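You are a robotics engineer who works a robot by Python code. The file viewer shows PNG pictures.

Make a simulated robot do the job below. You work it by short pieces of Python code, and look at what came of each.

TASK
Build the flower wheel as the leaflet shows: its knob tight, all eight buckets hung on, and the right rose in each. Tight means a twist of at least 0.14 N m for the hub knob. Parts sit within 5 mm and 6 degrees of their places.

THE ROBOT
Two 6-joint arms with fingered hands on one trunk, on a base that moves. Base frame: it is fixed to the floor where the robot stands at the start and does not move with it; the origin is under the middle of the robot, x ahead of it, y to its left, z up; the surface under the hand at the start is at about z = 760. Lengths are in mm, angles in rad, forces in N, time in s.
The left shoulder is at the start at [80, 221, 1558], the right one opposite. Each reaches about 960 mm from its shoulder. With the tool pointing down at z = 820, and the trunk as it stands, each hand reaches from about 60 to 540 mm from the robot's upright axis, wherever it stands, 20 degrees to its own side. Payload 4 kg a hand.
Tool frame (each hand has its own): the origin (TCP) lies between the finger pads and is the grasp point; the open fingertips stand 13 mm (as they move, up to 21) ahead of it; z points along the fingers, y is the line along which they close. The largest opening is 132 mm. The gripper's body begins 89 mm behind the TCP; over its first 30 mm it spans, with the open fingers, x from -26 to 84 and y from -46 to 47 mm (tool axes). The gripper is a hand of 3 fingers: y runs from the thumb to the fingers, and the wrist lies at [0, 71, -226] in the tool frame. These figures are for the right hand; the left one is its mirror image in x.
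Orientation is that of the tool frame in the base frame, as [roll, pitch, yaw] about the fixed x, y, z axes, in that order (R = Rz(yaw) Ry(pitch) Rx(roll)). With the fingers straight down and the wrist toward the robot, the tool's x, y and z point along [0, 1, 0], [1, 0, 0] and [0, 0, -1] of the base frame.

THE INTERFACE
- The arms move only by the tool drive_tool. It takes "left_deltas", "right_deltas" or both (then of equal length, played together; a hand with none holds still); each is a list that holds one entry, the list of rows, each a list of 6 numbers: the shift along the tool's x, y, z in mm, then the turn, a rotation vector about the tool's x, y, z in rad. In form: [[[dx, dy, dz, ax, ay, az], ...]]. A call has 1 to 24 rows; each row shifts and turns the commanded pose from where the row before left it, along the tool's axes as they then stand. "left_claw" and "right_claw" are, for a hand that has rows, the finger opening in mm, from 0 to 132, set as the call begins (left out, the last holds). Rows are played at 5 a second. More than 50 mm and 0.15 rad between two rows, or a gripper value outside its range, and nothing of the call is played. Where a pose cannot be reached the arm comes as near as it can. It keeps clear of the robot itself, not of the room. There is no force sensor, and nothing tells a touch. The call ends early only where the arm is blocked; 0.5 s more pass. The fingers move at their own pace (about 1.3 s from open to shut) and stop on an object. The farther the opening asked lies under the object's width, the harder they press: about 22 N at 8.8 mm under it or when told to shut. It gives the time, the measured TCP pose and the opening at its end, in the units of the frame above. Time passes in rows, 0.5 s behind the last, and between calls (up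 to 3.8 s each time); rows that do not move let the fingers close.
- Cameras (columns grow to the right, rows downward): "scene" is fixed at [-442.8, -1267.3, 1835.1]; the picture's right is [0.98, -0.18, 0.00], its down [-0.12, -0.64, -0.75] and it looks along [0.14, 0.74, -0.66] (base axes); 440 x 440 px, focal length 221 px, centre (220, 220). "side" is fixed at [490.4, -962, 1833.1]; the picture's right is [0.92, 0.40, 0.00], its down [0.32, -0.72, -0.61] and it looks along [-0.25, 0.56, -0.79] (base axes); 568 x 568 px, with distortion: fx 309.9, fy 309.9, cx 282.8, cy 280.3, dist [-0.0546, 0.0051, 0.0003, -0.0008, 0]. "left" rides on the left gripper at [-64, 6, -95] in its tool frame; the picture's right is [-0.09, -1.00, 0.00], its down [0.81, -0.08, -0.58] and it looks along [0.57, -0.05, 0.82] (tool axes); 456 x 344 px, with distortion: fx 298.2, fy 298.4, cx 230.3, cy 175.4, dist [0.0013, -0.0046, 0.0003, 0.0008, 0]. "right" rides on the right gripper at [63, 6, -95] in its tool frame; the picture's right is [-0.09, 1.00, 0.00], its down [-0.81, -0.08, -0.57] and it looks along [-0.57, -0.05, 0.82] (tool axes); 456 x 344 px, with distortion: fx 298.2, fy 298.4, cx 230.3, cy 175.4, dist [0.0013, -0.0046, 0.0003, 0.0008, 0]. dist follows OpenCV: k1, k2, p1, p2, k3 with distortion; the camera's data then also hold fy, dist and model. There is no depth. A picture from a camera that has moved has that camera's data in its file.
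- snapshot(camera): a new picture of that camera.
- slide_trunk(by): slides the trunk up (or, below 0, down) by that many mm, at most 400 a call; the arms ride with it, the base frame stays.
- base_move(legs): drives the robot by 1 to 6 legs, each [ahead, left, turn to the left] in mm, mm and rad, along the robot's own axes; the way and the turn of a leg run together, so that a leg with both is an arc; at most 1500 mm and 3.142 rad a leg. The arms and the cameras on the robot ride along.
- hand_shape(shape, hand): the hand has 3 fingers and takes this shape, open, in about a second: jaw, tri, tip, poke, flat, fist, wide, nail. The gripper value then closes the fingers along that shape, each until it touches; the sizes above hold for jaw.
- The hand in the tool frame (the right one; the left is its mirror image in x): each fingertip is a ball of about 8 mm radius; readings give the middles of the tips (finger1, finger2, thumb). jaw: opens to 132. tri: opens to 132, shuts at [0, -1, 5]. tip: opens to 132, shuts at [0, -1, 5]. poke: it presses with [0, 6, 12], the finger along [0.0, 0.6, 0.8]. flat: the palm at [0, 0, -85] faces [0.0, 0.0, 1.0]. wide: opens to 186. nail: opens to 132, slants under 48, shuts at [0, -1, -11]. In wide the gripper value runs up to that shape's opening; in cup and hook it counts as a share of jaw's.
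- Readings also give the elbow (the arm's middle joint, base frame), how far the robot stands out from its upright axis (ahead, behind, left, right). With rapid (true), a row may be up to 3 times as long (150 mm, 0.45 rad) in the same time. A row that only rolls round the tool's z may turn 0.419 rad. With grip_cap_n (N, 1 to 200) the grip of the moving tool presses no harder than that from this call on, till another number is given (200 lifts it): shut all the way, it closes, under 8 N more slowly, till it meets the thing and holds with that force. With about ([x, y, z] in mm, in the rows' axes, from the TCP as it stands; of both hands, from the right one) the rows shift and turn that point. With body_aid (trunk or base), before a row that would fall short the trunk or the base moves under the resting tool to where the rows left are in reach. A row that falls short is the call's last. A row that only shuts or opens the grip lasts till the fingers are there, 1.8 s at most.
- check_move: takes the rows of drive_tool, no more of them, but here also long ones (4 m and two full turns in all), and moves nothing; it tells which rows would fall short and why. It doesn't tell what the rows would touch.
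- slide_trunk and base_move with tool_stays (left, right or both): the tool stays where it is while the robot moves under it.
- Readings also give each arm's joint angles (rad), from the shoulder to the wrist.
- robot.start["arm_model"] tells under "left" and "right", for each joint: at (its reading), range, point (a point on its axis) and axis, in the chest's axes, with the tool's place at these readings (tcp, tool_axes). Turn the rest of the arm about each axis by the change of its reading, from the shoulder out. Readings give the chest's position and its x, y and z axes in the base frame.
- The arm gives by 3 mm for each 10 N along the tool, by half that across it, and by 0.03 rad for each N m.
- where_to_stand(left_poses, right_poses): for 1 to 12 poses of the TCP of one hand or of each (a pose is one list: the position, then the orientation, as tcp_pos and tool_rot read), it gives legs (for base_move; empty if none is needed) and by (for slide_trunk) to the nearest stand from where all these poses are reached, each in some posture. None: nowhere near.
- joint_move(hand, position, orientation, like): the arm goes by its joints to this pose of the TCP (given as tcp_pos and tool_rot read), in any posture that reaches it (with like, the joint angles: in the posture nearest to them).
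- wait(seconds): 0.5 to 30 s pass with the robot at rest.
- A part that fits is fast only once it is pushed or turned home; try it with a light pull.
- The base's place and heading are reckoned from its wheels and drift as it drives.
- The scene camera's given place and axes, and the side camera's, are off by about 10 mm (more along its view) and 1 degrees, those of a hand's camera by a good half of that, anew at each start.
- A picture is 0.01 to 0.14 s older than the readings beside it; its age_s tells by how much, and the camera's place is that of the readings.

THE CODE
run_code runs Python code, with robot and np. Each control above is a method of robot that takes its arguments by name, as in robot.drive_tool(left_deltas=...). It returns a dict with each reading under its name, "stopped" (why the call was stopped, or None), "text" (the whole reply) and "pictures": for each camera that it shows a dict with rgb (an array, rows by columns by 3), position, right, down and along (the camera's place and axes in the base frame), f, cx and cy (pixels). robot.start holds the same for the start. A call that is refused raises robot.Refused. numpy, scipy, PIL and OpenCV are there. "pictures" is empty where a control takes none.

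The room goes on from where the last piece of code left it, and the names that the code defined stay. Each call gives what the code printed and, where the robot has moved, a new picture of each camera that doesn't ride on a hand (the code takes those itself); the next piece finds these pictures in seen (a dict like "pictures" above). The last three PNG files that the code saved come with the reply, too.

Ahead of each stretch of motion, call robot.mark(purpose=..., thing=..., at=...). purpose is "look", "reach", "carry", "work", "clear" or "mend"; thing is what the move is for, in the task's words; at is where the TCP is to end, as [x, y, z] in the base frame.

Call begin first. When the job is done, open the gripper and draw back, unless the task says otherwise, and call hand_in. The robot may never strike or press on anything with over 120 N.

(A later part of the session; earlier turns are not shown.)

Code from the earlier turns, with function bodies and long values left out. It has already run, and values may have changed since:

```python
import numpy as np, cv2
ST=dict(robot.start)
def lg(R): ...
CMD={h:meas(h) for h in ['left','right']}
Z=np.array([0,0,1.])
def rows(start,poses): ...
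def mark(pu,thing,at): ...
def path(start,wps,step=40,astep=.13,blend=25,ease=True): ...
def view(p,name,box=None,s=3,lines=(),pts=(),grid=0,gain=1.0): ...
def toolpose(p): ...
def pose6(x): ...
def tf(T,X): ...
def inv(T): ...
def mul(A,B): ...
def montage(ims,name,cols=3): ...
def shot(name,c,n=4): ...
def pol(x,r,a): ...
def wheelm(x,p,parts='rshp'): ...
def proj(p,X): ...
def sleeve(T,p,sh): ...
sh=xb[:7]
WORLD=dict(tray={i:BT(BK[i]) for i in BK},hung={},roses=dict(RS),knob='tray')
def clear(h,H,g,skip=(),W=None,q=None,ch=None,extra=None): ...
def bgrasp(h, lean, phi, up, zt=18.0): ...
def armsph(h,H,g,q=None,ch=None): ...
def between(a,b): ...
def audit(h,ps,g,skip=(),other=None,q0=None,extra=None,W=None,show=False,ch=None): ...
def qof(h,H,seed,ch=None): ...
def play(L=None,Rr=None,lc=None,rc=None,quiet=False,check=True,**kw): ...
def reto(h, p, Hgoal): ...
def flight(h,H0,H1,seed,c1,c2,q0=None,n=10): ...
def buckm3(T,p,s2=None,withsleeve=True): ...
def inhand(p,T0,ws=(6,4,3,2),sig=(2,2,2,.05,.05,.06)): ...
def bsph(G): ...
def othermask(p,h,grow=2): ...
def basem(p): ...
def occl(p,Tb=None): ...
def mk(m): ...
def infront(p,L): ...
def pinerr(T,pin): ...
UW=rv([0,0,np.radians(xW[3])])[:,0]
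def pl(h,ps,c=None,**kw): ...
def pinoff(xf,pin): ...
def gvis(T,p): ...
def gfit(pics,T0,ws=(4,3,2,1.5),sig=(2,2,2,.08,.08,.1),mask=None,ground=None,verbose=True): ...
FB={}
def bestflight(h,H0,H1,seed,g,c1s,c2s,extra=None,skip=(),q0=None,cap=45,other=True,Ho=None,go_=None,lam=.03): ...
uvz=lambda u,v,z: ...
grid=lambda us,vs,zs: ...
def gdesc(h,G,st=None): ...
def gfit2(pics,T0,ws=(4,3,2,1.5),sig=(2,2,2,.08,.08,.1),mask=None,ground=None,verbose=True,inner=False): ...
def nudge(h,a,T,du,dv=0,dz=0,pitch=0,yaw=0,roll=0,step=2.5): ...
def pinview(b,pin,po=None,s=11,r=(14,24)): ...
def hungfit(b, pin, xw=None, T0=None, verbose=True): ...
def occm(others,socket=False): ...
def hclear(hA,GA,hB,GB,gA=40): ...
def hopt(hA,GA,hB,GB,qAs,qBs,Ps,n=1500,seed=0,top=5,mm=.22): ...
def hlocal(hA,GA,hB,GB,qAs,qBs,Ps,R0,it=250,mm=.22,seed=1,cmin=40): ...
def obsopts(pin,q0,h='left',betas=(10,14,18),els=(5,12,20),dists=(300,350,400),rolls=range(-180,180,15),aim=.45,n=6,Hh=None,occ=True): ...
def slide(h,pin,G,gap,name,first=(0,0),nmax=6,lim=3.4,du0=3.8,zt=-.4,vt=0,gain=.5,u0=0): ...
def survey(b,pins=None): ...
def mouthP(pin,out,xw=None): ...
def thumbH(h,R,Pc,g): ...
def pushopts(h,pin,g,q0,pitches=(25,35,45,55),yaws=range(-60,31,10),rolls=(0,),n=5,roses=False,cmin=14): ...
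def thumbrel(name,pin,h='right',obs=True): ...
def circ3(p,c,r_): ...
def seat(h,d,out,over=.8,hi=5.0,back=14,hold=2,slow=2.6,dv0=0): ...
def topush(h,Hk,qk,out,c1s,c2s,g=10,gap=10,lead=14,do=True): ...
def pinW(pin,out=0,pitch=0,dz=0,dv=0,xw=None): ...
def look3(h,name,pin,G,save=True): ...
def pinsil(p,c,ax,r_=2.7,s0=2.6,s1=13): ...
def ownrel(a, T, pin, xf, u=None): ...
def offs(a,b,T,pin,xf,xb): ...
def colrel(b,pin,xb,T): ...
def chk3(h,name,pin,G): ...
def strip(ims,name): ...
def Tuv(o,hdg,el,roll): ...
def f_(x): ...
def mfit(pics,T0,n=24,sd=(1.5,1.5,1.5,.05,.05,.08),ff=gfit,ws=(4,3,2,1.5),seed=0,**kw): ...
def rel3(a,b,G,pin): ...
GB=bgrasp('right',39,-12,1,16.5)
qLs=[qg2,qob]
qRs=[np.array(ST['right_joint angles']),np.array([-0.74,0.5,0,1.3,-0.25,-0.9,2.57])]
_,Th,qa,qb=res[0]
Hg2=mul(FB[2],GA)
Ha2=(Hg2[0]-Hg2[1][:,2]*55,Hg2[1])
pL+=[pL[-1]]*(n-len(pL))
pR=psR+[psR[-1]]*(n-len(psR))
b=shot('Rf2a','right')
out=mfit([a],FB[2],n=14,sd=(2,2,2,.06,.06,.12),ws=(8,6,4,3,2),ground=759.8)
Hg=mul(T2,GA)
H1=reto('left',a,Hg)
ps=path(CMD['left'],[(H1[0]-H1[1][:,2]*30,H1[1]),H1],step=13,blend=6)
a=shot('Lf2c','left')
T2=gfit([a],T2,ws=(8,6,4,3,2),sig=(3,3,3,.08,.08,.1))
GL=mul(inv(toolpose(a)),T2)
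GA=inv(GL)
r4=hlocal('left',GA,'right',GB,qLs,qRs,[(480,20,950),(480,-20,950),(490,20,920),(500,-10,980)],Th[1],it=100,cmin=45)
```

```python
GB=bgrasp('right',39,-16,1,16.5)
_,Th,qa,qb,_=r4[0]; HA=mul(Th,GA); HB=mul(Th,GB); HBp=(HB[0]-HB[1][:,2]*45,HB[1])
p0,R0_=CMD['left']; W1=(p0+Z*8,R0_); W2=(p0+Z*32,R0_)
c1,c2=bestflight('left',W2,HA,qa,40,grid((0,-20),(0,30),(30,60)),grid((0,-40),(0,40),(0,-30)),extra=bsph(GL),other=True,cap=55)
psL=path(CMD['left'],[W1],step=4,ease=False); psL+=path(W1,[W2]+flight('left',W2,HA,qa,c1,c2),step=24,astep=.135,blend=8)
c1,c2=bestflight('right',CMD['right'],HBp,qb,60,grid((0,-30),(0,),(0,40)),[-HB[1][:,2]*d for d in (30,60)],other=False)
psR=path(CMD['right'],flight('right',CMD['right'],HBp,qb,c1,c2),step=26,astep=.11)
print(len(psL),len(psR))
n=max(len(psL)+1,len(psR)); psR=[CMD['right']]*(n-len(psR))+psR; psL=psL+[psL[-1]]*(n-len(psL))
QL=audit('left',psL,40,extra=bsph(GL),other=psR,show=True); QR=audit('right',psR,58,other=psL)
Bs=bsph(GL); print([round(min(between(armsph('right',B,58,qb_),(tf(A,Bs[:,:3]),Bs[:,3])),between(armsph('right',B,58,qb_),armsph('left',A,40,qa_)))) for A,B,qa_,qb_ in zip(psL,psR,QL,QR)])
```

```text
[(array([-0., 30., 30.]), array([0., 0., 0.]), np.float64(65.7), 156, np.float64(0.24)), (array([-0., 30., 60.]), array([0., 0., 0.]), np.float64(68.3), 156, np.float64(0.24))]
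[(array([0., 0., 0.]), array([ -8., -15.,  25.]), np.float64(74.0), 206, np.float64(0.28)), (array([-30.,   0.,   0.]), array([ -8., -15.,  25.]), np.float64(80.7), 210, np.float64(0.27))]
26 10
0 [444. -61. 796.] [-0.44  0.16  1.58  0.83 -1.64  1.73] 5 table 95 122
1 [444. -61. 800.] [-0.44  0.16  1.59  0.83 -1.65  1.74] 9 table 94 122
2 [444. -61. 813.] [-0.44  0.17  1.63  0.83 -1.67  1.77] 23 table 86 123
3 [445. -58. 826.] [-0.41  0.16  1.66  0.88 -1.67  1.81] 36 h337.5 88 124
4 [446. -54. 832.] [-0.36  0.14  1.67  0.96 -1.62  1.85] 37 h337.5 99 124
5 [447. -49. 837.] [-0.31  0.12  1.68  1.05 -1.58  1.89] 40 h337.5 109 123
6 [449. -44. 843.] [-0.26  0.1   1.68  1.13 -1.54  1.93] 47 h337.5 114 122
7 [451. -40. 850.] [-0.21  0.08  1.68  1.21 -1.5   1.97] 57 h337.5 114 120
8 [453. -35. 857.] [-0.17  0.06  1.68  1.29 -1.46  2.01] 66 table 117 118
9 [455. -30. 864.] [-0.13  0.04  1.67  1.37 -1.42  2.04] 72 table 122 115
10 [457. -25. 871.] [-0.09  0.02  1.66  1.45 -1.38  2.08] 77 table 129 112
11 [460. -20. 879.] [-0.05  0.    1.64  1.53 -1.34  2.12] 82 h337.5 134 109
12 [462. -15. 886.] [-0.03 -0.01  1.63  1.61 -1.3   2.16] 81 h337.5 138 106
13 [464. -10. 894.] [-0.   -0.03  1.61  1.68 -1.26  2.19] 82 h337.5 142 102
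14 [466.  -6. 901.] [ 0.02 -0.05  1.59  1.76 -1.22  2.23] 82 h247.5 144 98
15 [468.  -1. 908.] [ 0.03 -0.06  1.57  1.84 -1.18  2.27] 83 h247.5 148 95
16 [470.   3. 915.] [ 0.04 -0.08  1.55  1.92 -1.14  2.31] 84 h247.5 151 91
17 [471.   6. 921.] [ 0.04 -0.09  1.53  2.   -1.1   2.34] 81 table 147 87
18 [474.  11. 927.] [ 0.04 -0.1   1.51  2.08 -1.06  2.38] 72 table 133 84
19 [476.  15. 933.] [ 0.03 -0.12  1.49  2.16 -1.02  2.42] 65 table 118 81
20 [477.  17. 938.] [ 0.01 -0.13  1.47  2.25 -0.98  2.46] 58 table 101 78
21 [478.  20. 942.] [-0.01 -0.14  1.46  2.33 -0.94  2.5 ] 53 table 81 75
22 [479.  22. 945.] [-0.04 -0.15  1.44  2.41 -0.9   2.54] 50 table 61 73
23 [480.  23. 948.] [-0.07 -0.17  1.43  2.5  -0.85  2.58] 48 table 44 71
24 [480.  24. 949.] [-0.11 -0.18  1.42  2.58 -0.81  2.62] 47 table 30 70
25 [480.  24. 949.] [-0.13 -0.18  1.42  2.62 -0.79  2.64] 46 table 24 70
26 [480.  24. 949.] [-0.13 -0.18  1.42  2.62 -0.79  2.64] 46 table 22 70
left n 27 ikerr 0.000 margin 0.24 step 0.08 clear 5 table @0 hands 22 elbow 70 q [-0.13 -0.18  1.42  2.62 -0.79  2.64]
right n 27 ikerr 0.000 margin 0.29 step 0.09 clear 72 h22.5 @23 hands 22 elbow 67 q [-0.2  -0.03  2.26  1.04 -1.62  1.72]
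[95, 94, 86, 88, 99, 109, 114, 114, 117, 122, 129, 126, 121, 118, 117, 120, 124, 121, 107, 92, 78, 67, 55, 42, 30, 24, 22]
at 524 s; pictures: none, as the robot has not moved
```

```python
psL=path(CMD['left'],[W1],step=8,ease=False); psL+=path(W1,[W2]+flight('left',W2,HA,qa,uvz(0,30,30),uvz(0,0,0)),step=26,astep=.146,blend=8)
psR=path(CMD['right'],flight('right',CMD['right'],HBp,qb,c1,c2),step=26,astep=.11)
n=max(len(psL),len(psR)); psR=[CMD['right']]*(n-len(psR))+psR; print(n,max(np.linalg.norm(r_[3:]) for r_ in np.array(rows(CMD['left'],psL))))
QL=audit('left',psL,40,extra=bsph(GL),other=psR); QR=audit('right',psR,58,other=psL)
bb=min(min(between(armsph('right',B,58,qb_),(tf(A,Bs[:,:3]),Bs[:,3])),between(armsph('right',B,58,qb_),armsph('left',A,40,qa_))) for A,B,qa_,qb_ in zip(psL,psR,QL,QR)); print(bb); assert bb>18
mark('mend','bucket',HA[0]); play(psL,psR,None,58)
a=shot('Lh2a','left'); b=shot('Rh2a','right')
Tl=mfit([a],mul(toolpose(a),GL),n=6,sd=(.7,.7,.7,.03,.03,.05),ws=(6,4,3,2,1.5))[0][1]; gdesc('left',mul(inv(toolpose(a)),Tl))
Tr=gfit2([b],Tl,ws=(10,7,5,3,2),sig=(3,3,3,.1,.1,.1),mask=mk(othermask(b,'left',0))); print((Tr[0]-Tl[0]).round(1),np.degrees(lg(Tl[1].T@Tr[1])).round(1))
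montage([view(a,None,s=2,lines=gvis(Tl,a)),view(b,None,s=2,lines=gvis(Tr,b))],'/tmp/h2a.png',2)
```

```text
23 0.14197142863340187
left n 23 ikerr 0.000 margin 0.24 step 0.09 clear 9 table @0 hands 22 elbow 70 q [-0.13 -0.18  1.42  2.62 -0.79  2.64]
right n 23 ikerr 0.000 margin 0.29 step 0.09 clear 72 h22.5 @19 hands 22 elbow 67 q [-0.2  -0.03  2.26  1.04 -1.62  1.72]
21.72552324249436
left t 529.4 pos [479.2  24.1 951.5] err [-0.982  0.429  2.627] rot err [-0.003 -0.006  0.006] gap 38.2 q [-0.138 -0.194  0.     1.433  2.637 -0.789  2.621]
right t 529.4 pos [457.4   1.6 991.8] err [-3.013  1.453 -0.533] rot err [-0.001  0.006 -0.006] gap 58.0 q [-0.204 -0.038  0.     2.276  1.03  -1.613  1.735]
Lh2a cam-tool minus cmd [-1.1 -1.4  2.7] [-1.3 -4.3  5.2]
Rh2a cam-tool minus cmd [-3.6  0.1  0.9] [-2.3  5.1 -5.1]
lean 149.3 phi -121.1 skew -2.8 tips z [ 7.8 20.1 15.9] az [172. 131. -22.] pen [2.6 2.1 3. ]
fit [-0.915 -0.473  1.099 -0.03  -0.026 -0.008] 
 sd [0.166 0.157 0.858 0.011 0.007 0.021] [('Rh2a', 45, 0.18)]
[-0.2 -0.6  0.9] [-1.7 -1.5 -0.4]
at 529 s; pictures: scene, side, h2a.png
```

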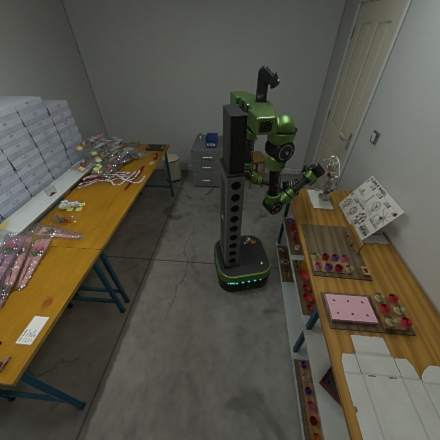

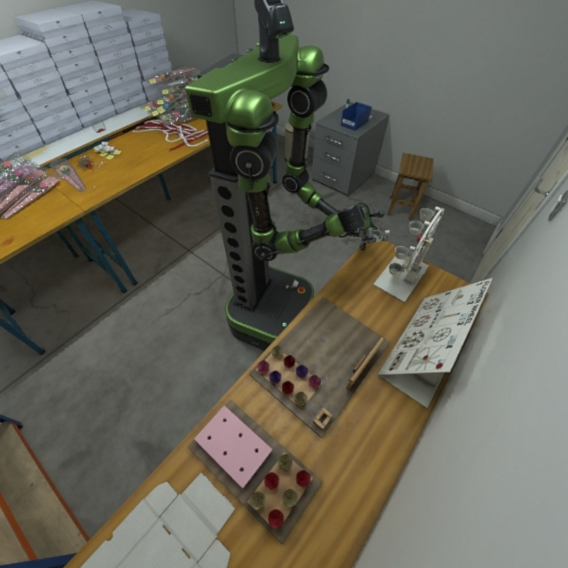

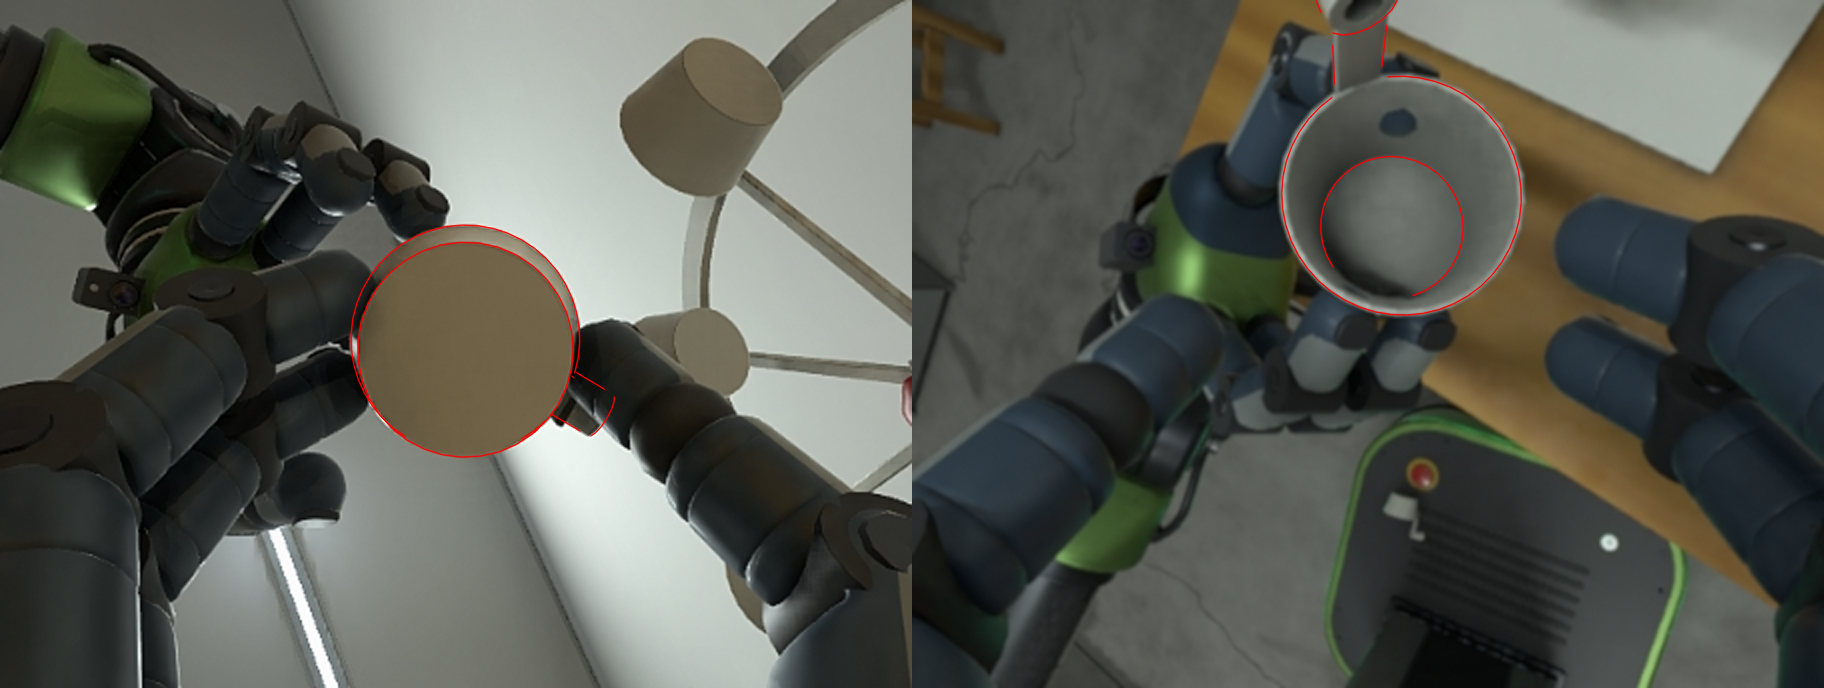

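```python
GB=bgrasp('right',39.5,-16,1,16.3); Hg=mul(Tr,GB); H1=reto('right',b,Hg); H1=((H1[0]*2+Hg[0])/3,H1[1])
print(hclear('left',inv(mul(inv(toolpose(a)),Tl)),'right',GB,gA=39))
ps=path(CMD['right'],[(H1[0]-H1[1][:,2]*25,H1[1]),H1],step=10,blend=5); audit('right',ps,58)
mark('mend','bucket',H1[0]); pl('right',ps,58)
b=shot('Rh2b','right'); a=shot('Lh2b','left')
Tr=gfit2([b],Tr,ws=(10,7,5,3,2),sig=(3,3,3,.1,.1,.1),mask=mk(othermask(b,'left',0))); gdesc('right',mul(inv(toolpose(b)),Tr))
montage([view(a,None,s=2),view(b,None,s=2,lines=gvis(Tr,b))],'/tmp/h2b.png',2)
```

```text
(np.float64(9.8), np.float64(11.4), np.float64(14.0))
right n 6 ikerr 0.000 margin 0.33 step 0.06 clear 73 h22.5 @5 hands 12 elbow 87 q [-0.18 -0.07  2.12  1.14 -1.46  1.54]
right t 530.9 pos [476.9  16.6 961. ] err [-2.893  1.305  1.746] rot err [0.001 0.004 0.   ] gap 58.0 q [-0.192 -0.079  0.     2.138  1.131 -1.454  1.557]
Rh2b cam-tool minus cmd [-1.5  0.7  0.9] [0.5 3.9 1.8]
Lh2b cam-tool minus cmd [-1.1 -1.6  2.7] [-1.1 -4.2  5.3]
fit [ 1.801 -0.717  1.225  0.006  0.01  -0.022] 
 sd [0.089 0.1   0.298 0.008 0.003 0.012] [('Rh2b', 48, 0.17)]
lean 40.2 phi -14.5 skew 0.1 tips z [21.8  6.8 15.3] az [ -90. -119.   77.] pen [ -3.8  -6.9 -10.5]
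at 531 s; pictures: scene, side, h2b.png
```

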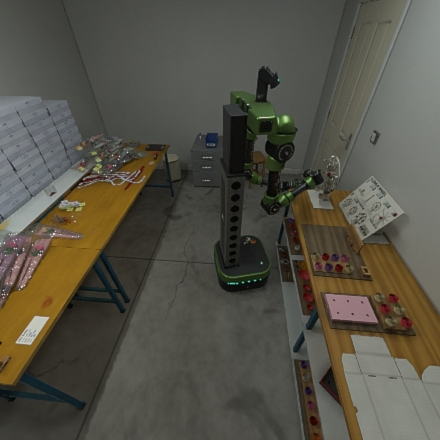

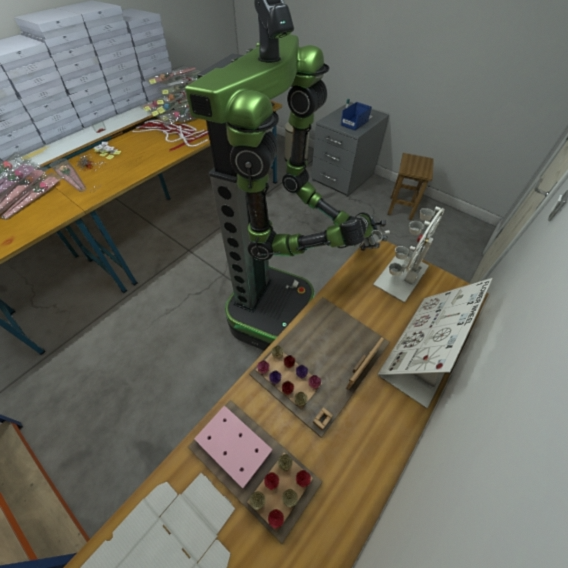

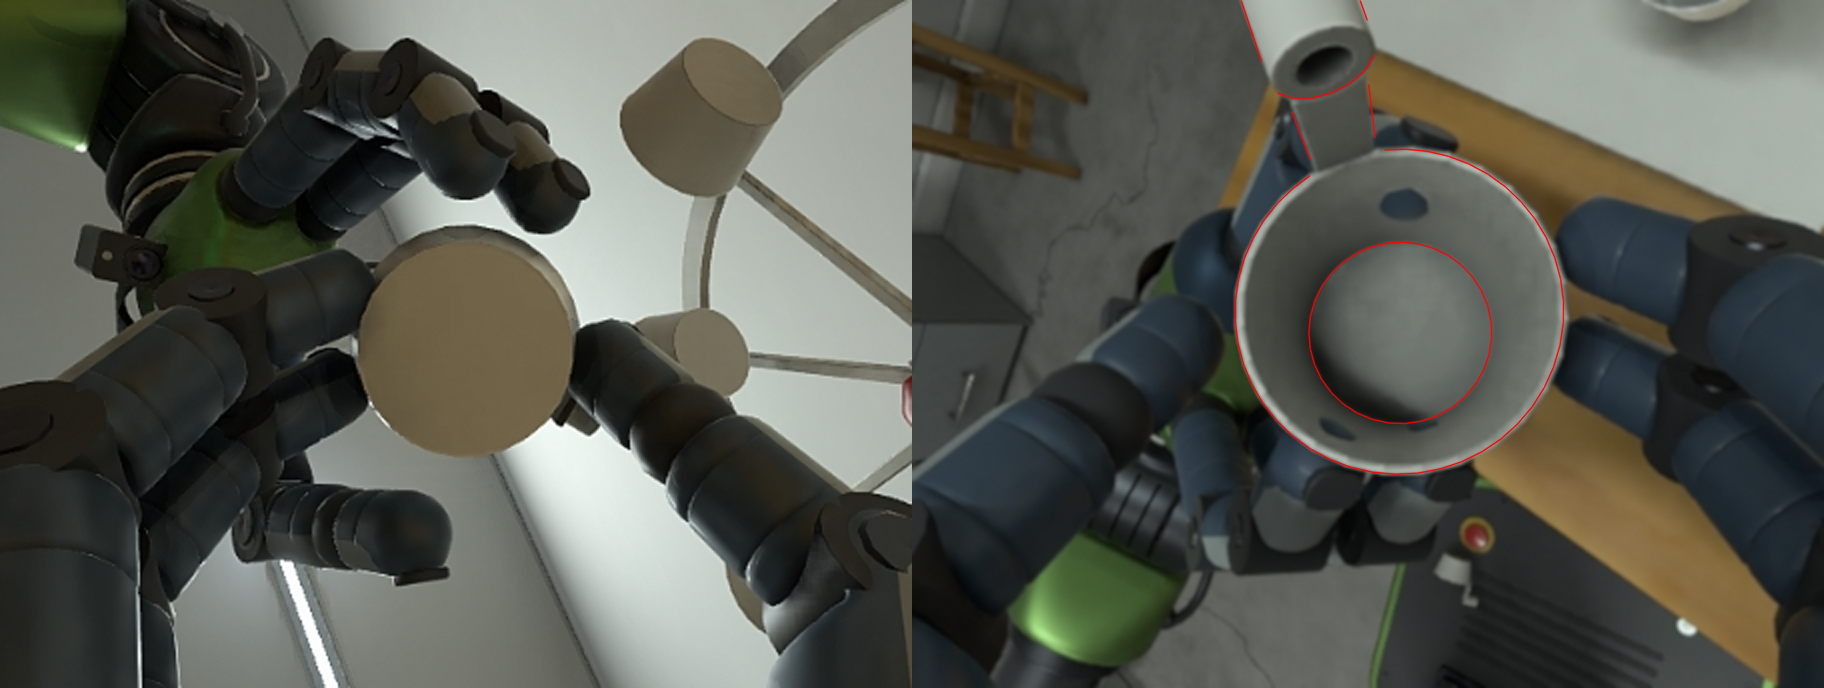

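```python
Hg=mul(Tr,bgrasp('right',40,-14.5,1,16.8)); H1=reto('right',b,Hg); H1=(H1[0],CMD['right'][1]); print((H1[0]-CMD['right'][0])@Tr[1])
mark('mend','bucket',H1[0]); pl('right',[H1],quiet=True); pl('right',[H1]*4,28,grip_cap_n=7)
b=shot('Rh2c','right')
Tr=gfit2([b],Tr,ws=(10,7,5,3,2),sig=(3,3,3,.1,.1,.1),mask=mk(othermask(b,'left',0))); G=mul(inv(toolpose(b)),Tr); gdesc('right',G)
view(b,'/tmp/h2c.png',s=2,lines=gvis(Tr,b))
Hpin=mul(pinW(202.5,0,0),inv(G))
oo=obsopts(202.5,np.array(ST['left_joint angles']),'left',Hh=Hpin,n=8,dists=(240,290),betas=(14,18,24),els=(0,8,16))
```

```text
[-0.01  -1.143  1.99 ]
right t 532.9 pos [478.2  14.3 959.6] err [-2.646  0.544 -0.992] rot err [0.001 0.004 0.   ] gap 39.8 q [-0.187 -0.075  0.     2.135  1.134 -1.457  1.557]
Rh2c cam-tool minus cmd [-1.6  1.  -1.5] [1.2 3.2 1.3]
fit [-0.423  0.248 -1.508 -0.013  0.001 -0.001] 
 sd [0.102 0.127 0.36  0.009 0.004 0.015] [('Rh2c', 39, 0.17)]
lean 40.1 phi -13.6 skew -0.6 tips z [23.   7.9 16.8] az [ -84. -124.   75.] pen [1.9 1.5 0.5]
2.6 (14, 8, 240, -135, 7, 99, 51) [674. 281. 973.] [ 0.5   0.43  1.23  1.7  -1.29  2.14]
2.67 (14, 8, 240, -120, 7, 99, 51) [673. 281. 972.] [ 0.5   0.42  1.13  1.92 -1.38  1.82]
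2.75 (24, 16, 290, -120, 6, 141, 81) [ 643.  320. 1004.] [ 0.59  0.29  1.48  1.76 -1.29  1.96]
2.78 (24, 16, 290, -135, 6, 141, 73) [ 644.  320. 1004.] [ 0.57  0.31  1.56  1.52 -1.23  2.3 ]
2.84 (18, 16, 290, -135, 9, 140, 80) [ 663.  322. 1004.] [ 0.56  0.42  1.41  1.56 -1.31  2.24]
2.84 (18, 16, 290, -120, 9, 140, 88) [ 662.  323. 1004.] [ 0.58  0.4   1.32  1.78 -1.37  1.92]
2.86 (24, 16, 290, -105, 6, 141, 88) [ 643.  320. 1003.] [ 0.6   0.31  1.36  1.97 -1.42  1.64]
2.9 (14, 16, 290, -135, 11, 139, 85) [ 676.  323. 1004.] [ 0.55  0.49  1.3   1.58 -1.35  2.2 ]
at 533 s; pictures: scene, side, h2c.png
```

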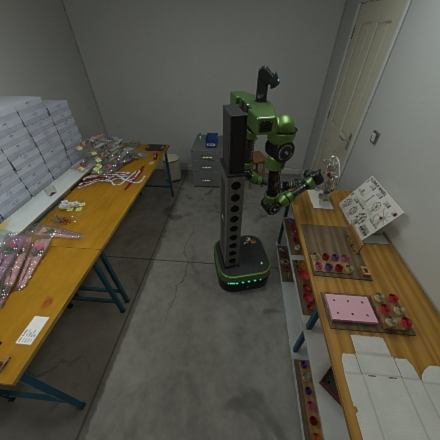

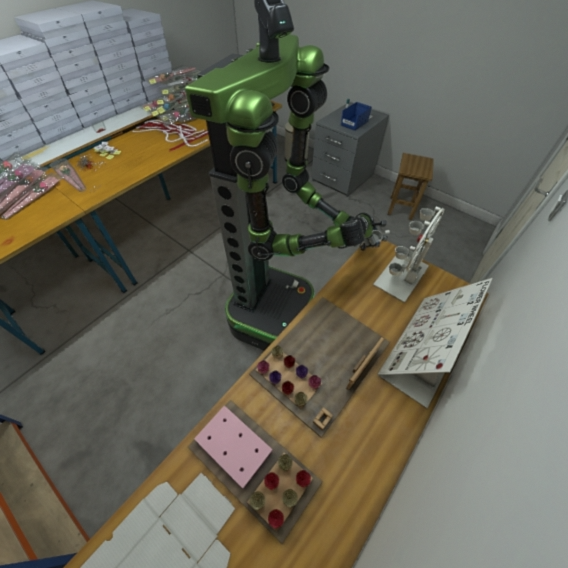

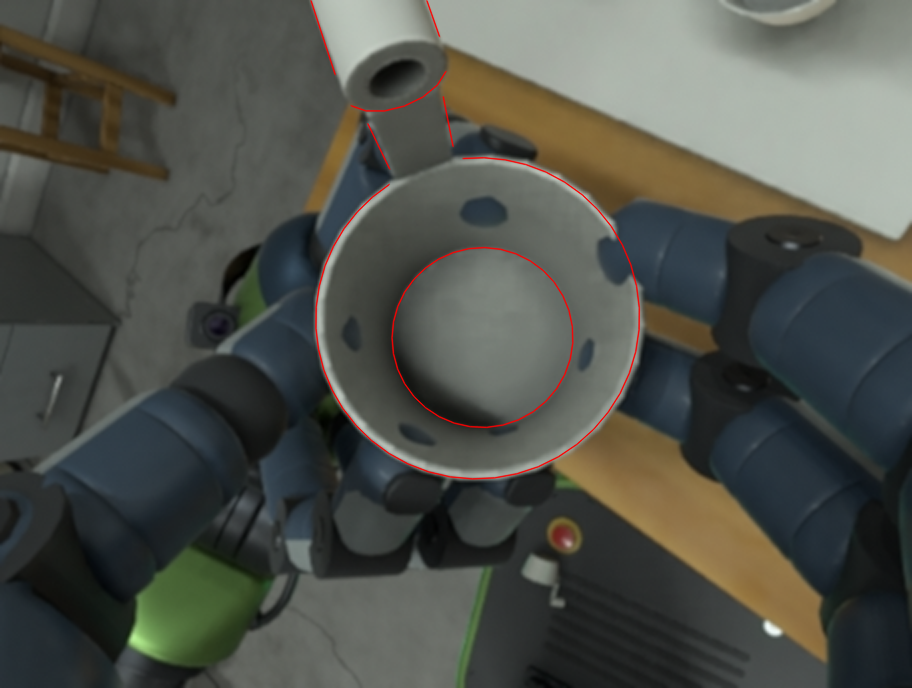

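```python
Hob,qob2=oo[5][8],oo[5][9]
p0,R0_=CMD['left']; B1=(p0-R0_[:,2]*36,R0_)
print(R0_[:,2].round(2),clear('left',B1,58,q=qof('left',B1,ST['left_joint angles'])))
for c1 in (uvz(-10,80,-10),uvz(-30,80,0),uvz(0,100,0)):
    full=[CMD['left']]*2+path(CMD['left'],[B1],step=14,ease=False)[:-1]; full+=path(full[-1],[B1]+flight('left',B1,Hob,qob2,c1,uvz(-60,0,-10)),step=30,astep=.14,blend=8,ease=False)
    Q=audit('left',full,60); print(len(full),[round(between(armsph('left',H,60,q),(tf(Tr,bsph((np.zeros(3),np.eye(3)))[:,:3]),Bs[:,3]))) for H,q in zip(full[:10],Q)],[round(between(armsph('left',H,60,q),armsph('right',CMD['right'],40,np.array(ST['right_joint angles'])))) for H,q in zip(full[:12],Q)])
```

```text
[ 0.25 -0.78  0.58] (np.float64(34.43927371233328), 'table')
left n 18 ikerr 0.000 margin 0.24 step 0.09 clear 37 table @4 hands 15 elbow 65 q [ 0.58  0.4   1.32  1.78 -1.37  1.92]
18 [9, 9, 14, 21, 34, 44, 58, 78, 99, 123] [16, 16, 17, 23, 31, 39, 51, 67, 88, 112, 138, 165]
left n 18 ikerr 0.000 margin 0.24 step 0.09 clear 37 table @4 hands 15 elbow 60 q [ 0.58  0.4   1.32  1.78 -1.37  1.92]
18 [9, 9, 14, 21, 36, 46, 60, 78, 99, 122] [16, 16, 17, 23, 34, 41, 52, 68, 88, 111, 136, 163]
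left n 18 ikerr 0.000 margin 0.24 step 0.09 clear 38 table @4 hands 15 elbow 66 q [ 0.58  0.4   1.32  1.78 -1.37  1.92]
18 [9, 9, 14, 21, 33, 43, 59, 80, 102, 127] [16, 16, 17, 23, 30, 37, 51, 69, 92, 116, 143, 170]
at 533 s; pictures: none, as the robot has not moved
```

```python
c1=uvz(-10,80,-10)
full=[CMD['left']]*2+path(CMD['left'],[B1],step=14,ease=False)[:-1]; full+=path(full[-1],[B1]+flight('left',B1,Hob,qob2,c1,uvz(-60,0,-10)),step=30,astep=.14,blend=8,ease=False)
k=9; mark('clear','bucket',full[k-1][0]); pl('left',full[:k],58)
b=shot('Rh2d','right'); T_=inhand(b,mul(toolpose(b),G),ws=(8,6,4,3,2)); G=mul(inv(toolpose(b)),T_); gdesc('right',G)
view(b,'/tmp/h2d.png',s=1.6,lines=buckm3(T_,b))
seed=np.array([-0.74,0.5,0,1.3,-0.25,-0.9,2.57]); Hs=mul(pinW(202.5,25,.3,-1.0),inv(G)); H1=(Hs[0]-UW*11,Hs[1]); H2=(Hs[0]-UW*32+Z*1,Hs[1])
c1,c2=bestflight('right',CMD['right'],H2,seed,42,grid((0,-30),(30,60),(0,)),grid((-30,-60),(0,-30),(0,20)),extra=bsph(G),other=False)
psR=path(CMD['right'],flight('right',CMD['right'],H2,seed,c1,c2)+[H1],step=28,astep=.12,blend=12)+[(Hs[0]-UW*d,Hs[1]) for d in (7,4,1.7,0)]
psL2=path(CMD['left'],full[k:][1::2]+[Hob],step=32,astep=.135,blend=8)
n=max(len(psL2),len(psR)+3); psR=[CMD['right']]*(n-len(psR))+psR; psL2=psL2+[psL2[-1]]*(n-len(psL2)); print(n)
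QR=audit('right',psR,42,extra=bsph(G),other=psL2); QL=audit('left',psL2,132,other=psR); Bs=bsph(G)
print([round(min(between(armsph('left',A,132,qa_),(tf(B,Bs[:,:3]),Bs[:,3])),between(armsph('left',A,132,qa_),armsph('right',B,40,qb_)))) for A,B,qa_,qb_ in zip(psL2,psR,QL,QR)])
```

```text
left t 536.2 pos [511.9 161.1 942.3] err [-0.643  1.504  1.636] rot err [ 0.002 -0.002  0.005] gap 57.3 q [ 0.36  -0.133  0.     1.452  2.292 -1.058  2.445]
Rh2d cam-tool minus cmd [-1.6  1.3 -1.4] [0.7 3.1 1.2]
fit [-0.017  0.115 -0.598  0.003  0.009  0.007] 
 sd [0.044 0.087 0.116 0.004 0.003 0.006] [('Rh2d', 103, 0.26)]
lean 40.7 phi -14.0 skew -0.6 tips z [23.7  8.4 17.3] az [ -85. -124.   75.] pen [2.3 1.8 0.5]
[(array([-0., 30.,  0.]), array([-30., -30.,   0.]), np.float64(50.5), 213, np.float64(0.21)), (array([-0., 30.,  0.]), array([-30., -30.,  20.]), np.float64(48.8), 213, np.float64(0.21))]
18
right n 18 ikerr 0.000 margin 0.22 step 0.18 clear 6 wheel @17 hands 76 elbow 90 q [-0.8   0.51  1.27 -0.43 -0.92  2.75]
left n 18 ikerr 0.000 margin 0.59 step 0.06 clear 76 table @0 hands 76 elbow 86 q [ 0.58  0.4   1.33  1.78 -1.37  1.92]
[91, 110, 133, 150, 158, 159, 157, 150, 143, 129, 107, 85, 76, 78, 78, 79, 80, 80]
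at 536 s; pictures: scene, side, h2d.png
```

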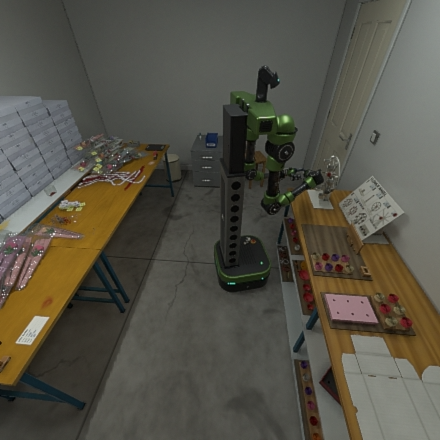

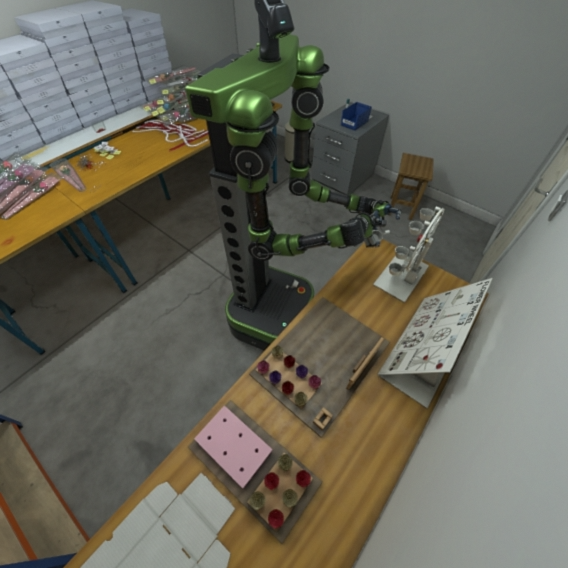

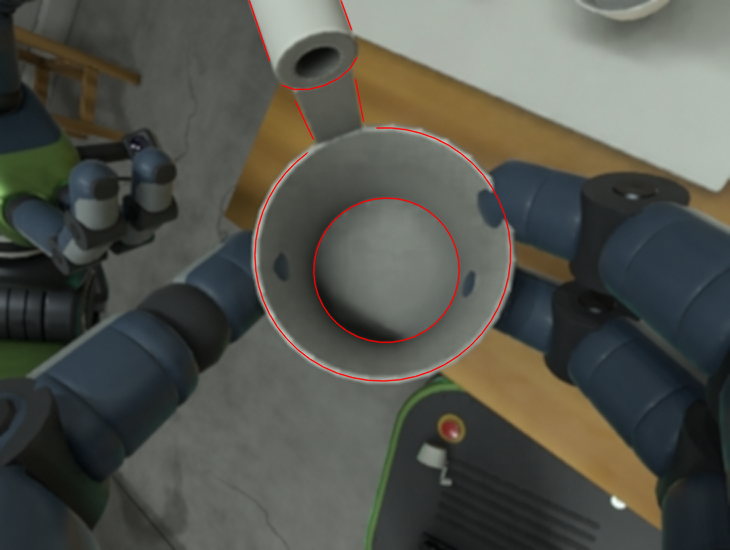

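```python
mark('mend','bucket',Hs[0]); play(psL2,psR,132,None)
colrel.du=0
a,b,T,G,xf,xb=look3('right','i202a',202.5,G,save=False); T,xb=rel3(a,b,G,202.5)
xw,L_=survey(b)
strip([view(a,None,s=2,lines=buckm3(T,a)+[(l,(0,255,0)) for l in infront(a,basem(a)+wheelm(xb,a,'rs'))]),view(b,None,s=2,lines=[(l,(0,255,0)) for l in infront(b,wheelm(xb,b,'rsp')+basem(b))]+L_),pinview(b,202.5,s=11,r=(18,30))],'/tmp/i202a.png')
```

```text
left t 541.0 pos [ 659.5  323.1 1002.9] err [-2.816  0.532 -0.758] rot err [-0.001  0.001 -0.001] gap 131.2 q [ 0.583  0.387  0.     1.351  1.787 -1.375  1.934]
right t 541.0 pos [628.  170.5 908.7] err [-1.215 -1.184  1.422] rot err [-0.001  0.004 -0.003] gap 40.8 q [-0.81   0.503  0.     1.293 -0.433 -0.934  2.754]
lean 39.1 phi -14.7 skew -0.1 tips z [22.9  8.6 16.1] az [ -87. -125.   73.] pen [2.4 1.8 1.2]
sleeve (array([-26.72,  -0.36,   1.91]), array([ 0.1, -1.1, -0.1])) | pin own [0. 0. 0.] 0 | pin obs [-1.55  0.11  1.79] 222 | high (0.25, array([-0.28,  0.96])) wheel [-0.11  1.08 -0.48]
 align Ri202a [-0.81 -0.71  0.57] [-0.8  0.2 -1.1] sd [0.56 0.88 0.85] n 12
 align Li202a [1.17 0.21 0.39] [-1.  -1.   1.4] sd [0.61 0.49 0.63] n 107
sleeve (array([-27.32,  -1.37,   2.48]), array([ 0. , -1.1, -0.1])) pin [-0.01  0.68  2.49] hub [-0.5 -0.2  0.4] [-0.04  1.06 -0.53] high (0.24, array([-0.28,  0.96])) [-0.4  3.7]
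wheel [-0.57 -0.14  0.31 -0.05  1.09 -0.5 ]
112.5 out 1.5 sag -5.7 swing -3.8 yaw -0.5 dz 1.1 sd [0.24 0.31 0.54 1.26 0.23] 107
67.5 out 1.6 sag -4.5 swing -0.0 yaw -0.1 dz 1.0 sd [0.35 0.45 0.97 1.41 0.33] 66
337.5 out 1.9 sag -7.4 swing 1.8 yaw 0.7 dz 0.6 sd [0.32 0.5  0.91 1.36 0.31] 111
292.5 out 1.4 sag -3.3 swing -0.3 yaw 0.0 dz 0.6 sd [0.39 0.74 1.08 1.32 0.36] 67
22.5 out 1.5 sag -5.8 swing 0.9 yaw 0.3 dz 0.9 sd [0.3  0.43 0.73 1.37 0.27] 114
247.5 out -0.4 sag -5.1 swing -0.8 yaw 1.2 dz 0.6 sd [0.25 0.42 0.54 0.92 0.36] 103
at 541 s; pictures: scene, side
```

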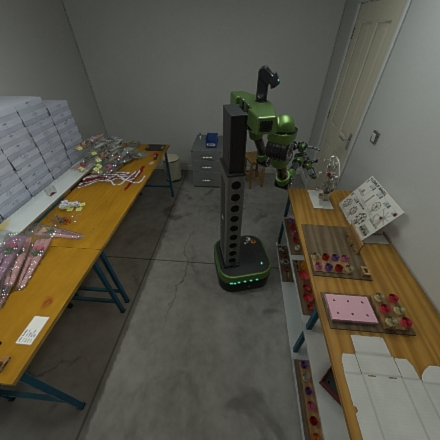

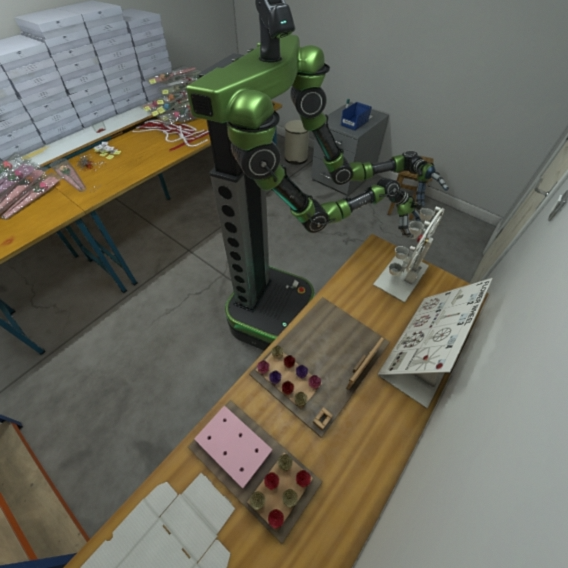

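View /tmp/i202a.png

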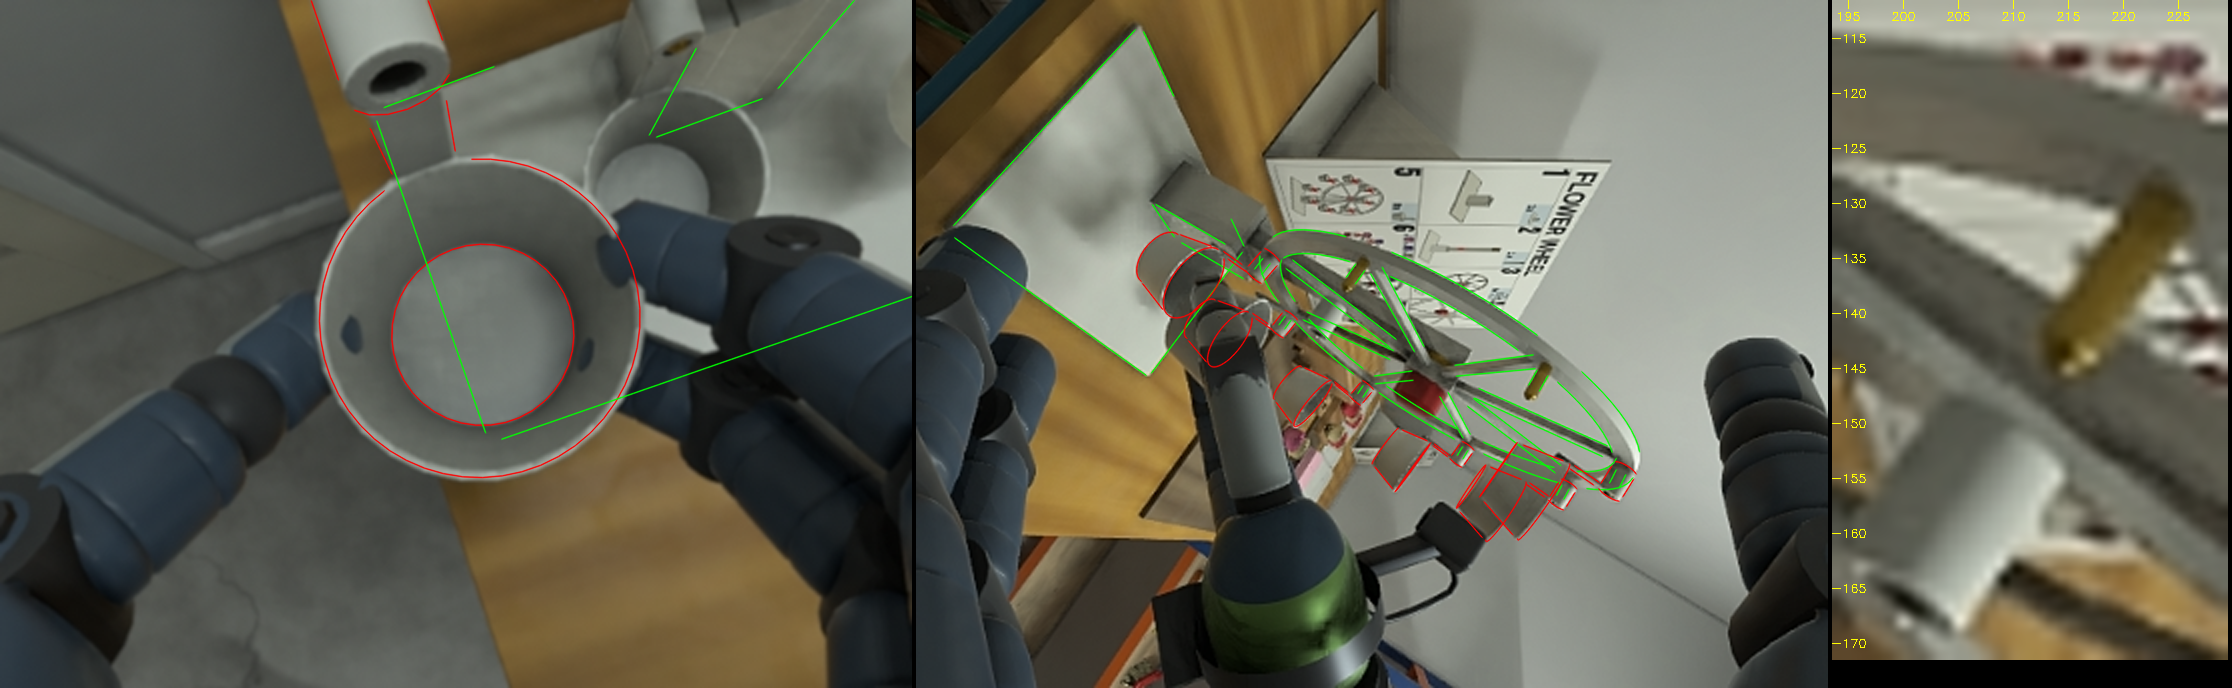

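```python
Tw=pose6(xb[:6]); tip247=tf(Tw,pol(-21.2,129.9,247.5)); print(proj(a,tip247[None]))
T247,x_=hungfit(a,247.5,xb)
T247b=gfit2([a],T247,ws=(6,4,3,2),sig=(2.5,2.5,2.5,.04,.04,.04),mask=mk(occl(a,T))); print(pinerr(T247b,247.5),pinoff(xb,247.5))
c=proj(b,tf(T,(36,0,sh[3]))[None])[0]
pn=[(np.array([tf(Tw,pol(-3,129.9,202.5)),tf(Tw,pol(-21.2,129.9,202.5))]),(0,255,0)),(np.array([tf(Tw,pol(-24,129.9,202.5)),tf(Tw,pol(-50,129.9,202.5))]),(255,0,255))]
strip([view(a,None,(285,0,395,110),s=7,lines=gvis(T247,a),pts=[tip247],grid=10),view(b,None,(c[0]-18,c[1]-32,c[0]+22,c[1]+18),s=15,lines=sleeve(T,b,sh)+pn,grid=5)],'/tmp/i202a2.png')
```

```text
[[339.907  22.649]]
247.5 out 3.4 sag -9.6 swing -2.6 yaw -2.1 dz 0.1 sd [0.33 0.35 0.63 0.76 0.51] 53
fit [ 0.001  0.002 -0.001 -0.     0.     0.   ] 
 sd [2.412 1.852 2.401 0.036 0.04  0.037] [('Ri202a', 1, 0.39)]
(array([-2.83,  2.  ,  1.53]), array([-2.8, -9.6, -2.3])) [0.6  2.   1.21]
at 541 s; pictures: i202a2.png
```

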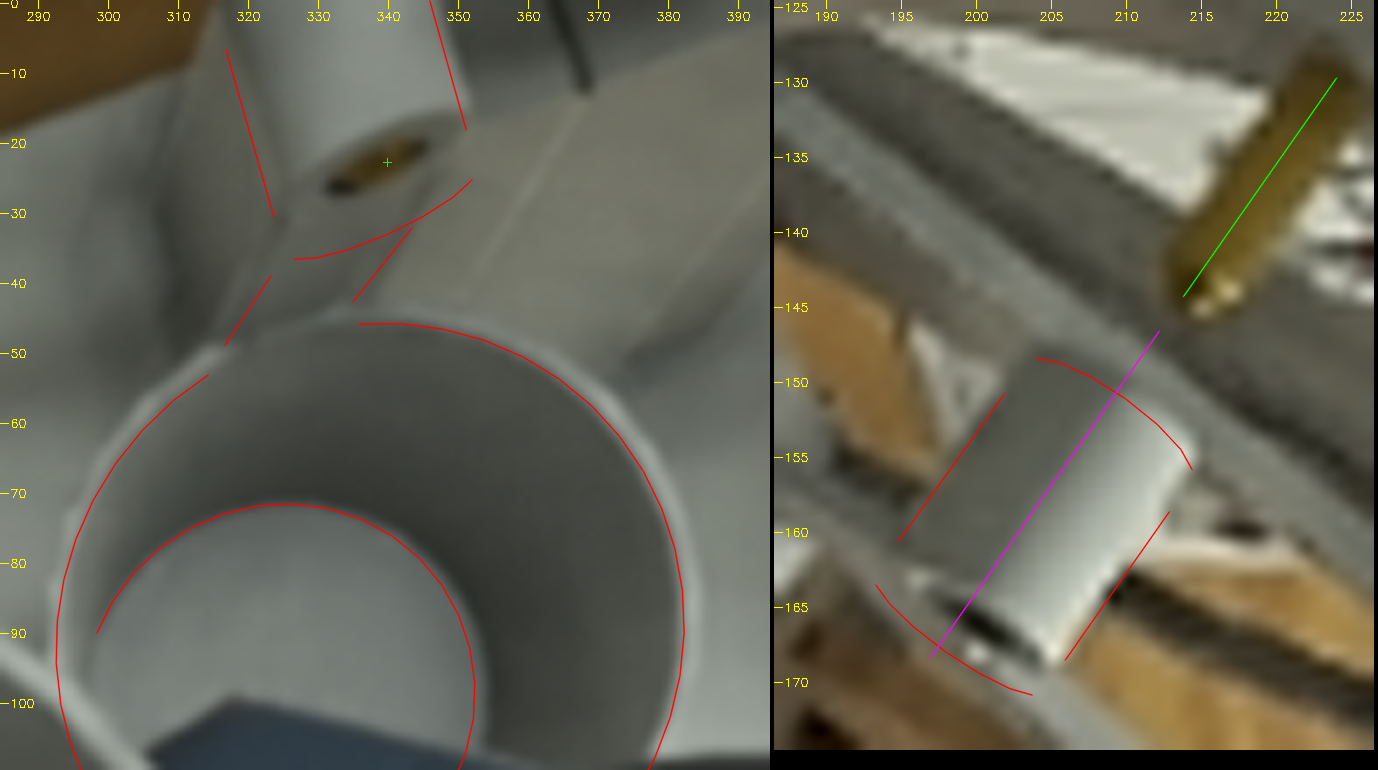

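```python
nudge('right',a,T,5.0,2.0,-.3,pitch=1.5,yaw=-.2)
colrel.du=1
a,b,T,G,xf,xb=look3('right','i202b',202.5,G,save=False); T,xb=rel3(a,b,G,202.5)
def zoom2(a,b,T,xb,pin,ref,name):
    Tw=pose6(xb[:6]); c=proj(b,tf(T,(36,0,sh[3]))[None])[0]; tip=tf(Tw,pol(-21.2,129.9,ref)); r=proj(a,tip[None])[0]
    pn=[(np.array([tf(Tw,pol(-3,129.9,pin)),tf(Tw,pol(-21.2,129.9,pin))]),(0,255,0)),(np.array([tf(Tw,pol(-24,129.9,pin)),tf(Tw,pol(-50,129.9,pin))]),(255,0,255))]
    strip([view(a,None,s=1.6,lines=buckm3(T,a)),view(a,None,(r[0]-25,r[1]-25,r[0]+25,r[1]+25),s=10,pts=[tip],grid=5),view(b,None,(c[0]-20,c[1]-28,c[0]+22,c[1]+18),s=14,lines=sleeve(T,b,sh)+pn,grid=5)],name)
zoom2(a,b,T,xb,202.5,247.5,'/tmp/i202b.png')
```

```text
lean 39.1 phi -14.8 skew -0.1 tips z [23.   8.7 16.2] az [ -87. -125.   73.] pen [2.4 1.8 1.2]
sleeve (array([-21.37,   0.67,   2.5 ]), array([-0.1,  0.1, -0.6])) | pin own [ 1.31 -0.01  0.07] 3 | pin obs [ 0.42 -0.28  2.64] 222 | high (-0.98, array([-0.29,  0.96])) wheel [-0.04  1.13 -0.44]
 align Ri202b [-0.35 -0.16  0.14] [-0.1  0.1 -0.4] sd [0.53 0.87 0.81] n 13
 align Li202b [ 0.12  0.95 -0.17] [-0.2 -0.1  0.1] sd [0.61 0.5  0.63] n 107
sleeve (array([-21.68,   0.4 ,   2.65]), array([-0.1,  0.1, -0.6])) pin [0.4  0.51 2.52] hub [-0.1 -0.4  0.2] [-0.04  1.12 -0.45] high (-1.02, array([-0.29,  0.96])) [-1.3  1.5]
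at 542 s; pictures: scene, side, i202b.png
```

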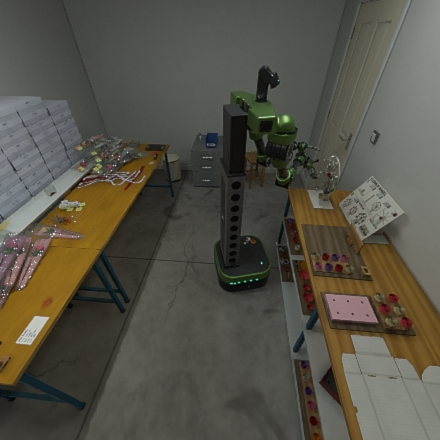

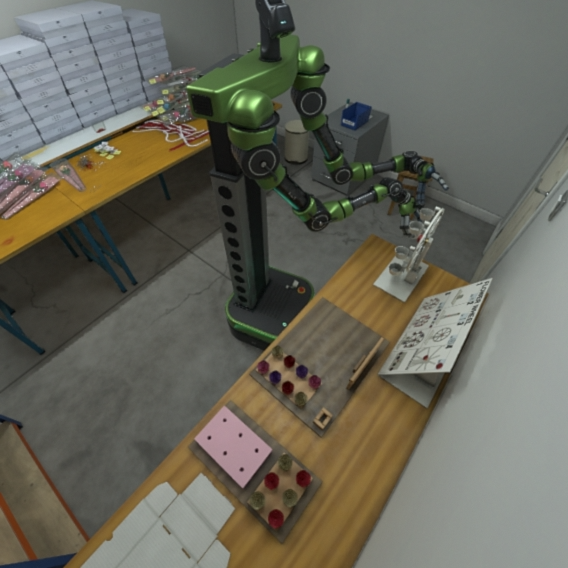

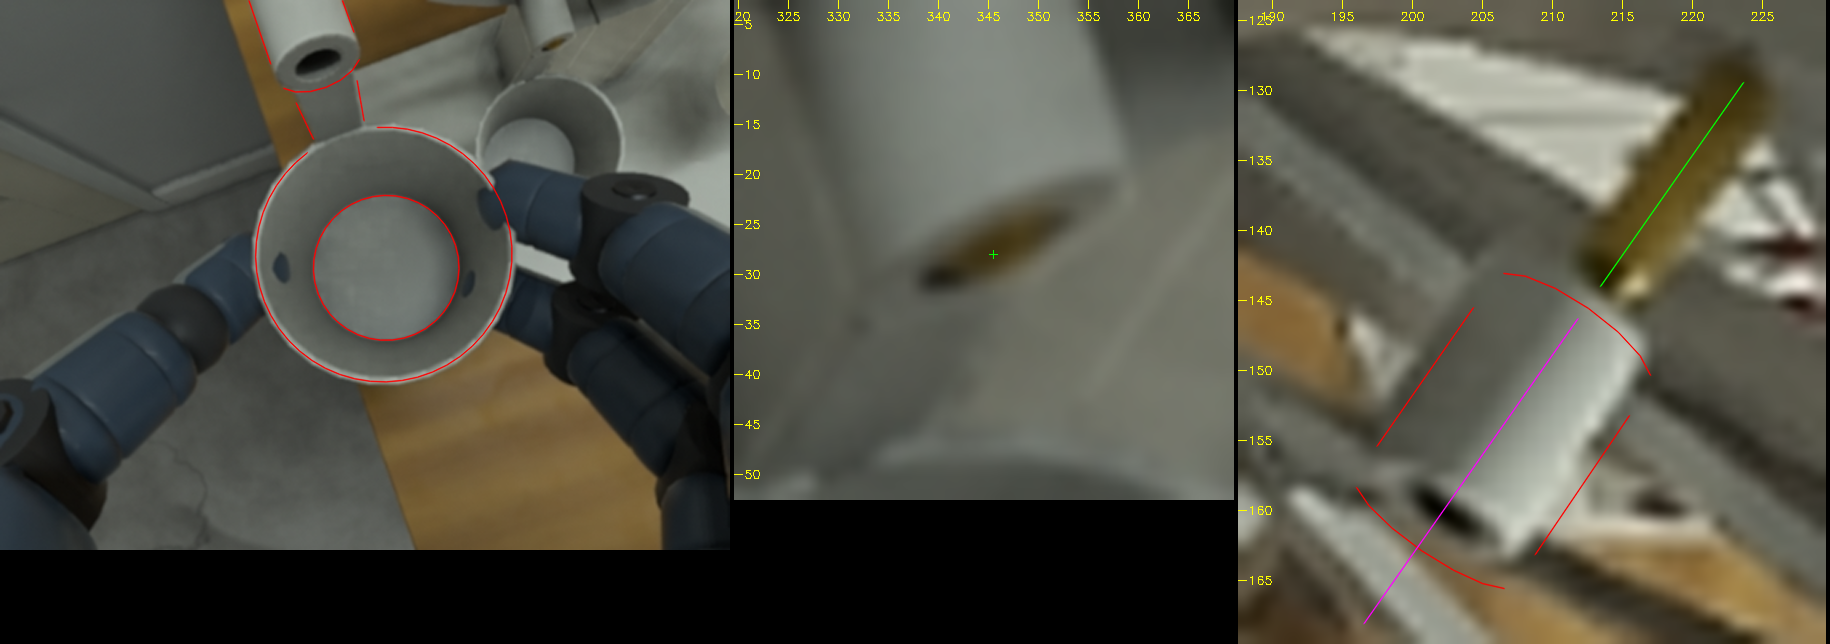

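```python
H0=CMD['right']; P=H0[0]; R_=H0[1]
ps=[(P+uvz(1.0,0,.6),R_),(P+uvz(3,0,.6),R_),(P+uvz(5,0,.6),R_),(P+uvz(7,0,.6),R_)]
mark('work','bucket',ps[-1][0]); pl('right',ps,quiet=True)
a,b,T,G,po,gap,cr,ims=chk3('right','i202c',202.5,G); strip([ims[0],pinview(b,202.5,s=12,r=(20,22))],'/tmp/i202c.png')
```

```text
lean 39.1 phi -14.7 skew -0.1 tips z [23.   8.7 16.3] az [ -87. -125.   73.] pen [2.4 1.8 1.3]
   sleeve [-12.78   0.29   3.66] [-0.2 -0.  -0.7] pin [ 0.59 -0.38  2.58] gap 12.0 high 0.16 wheel [-0.07  1.13 -0.48]
at 543 s; pictures: scene, side, i202c.png
```

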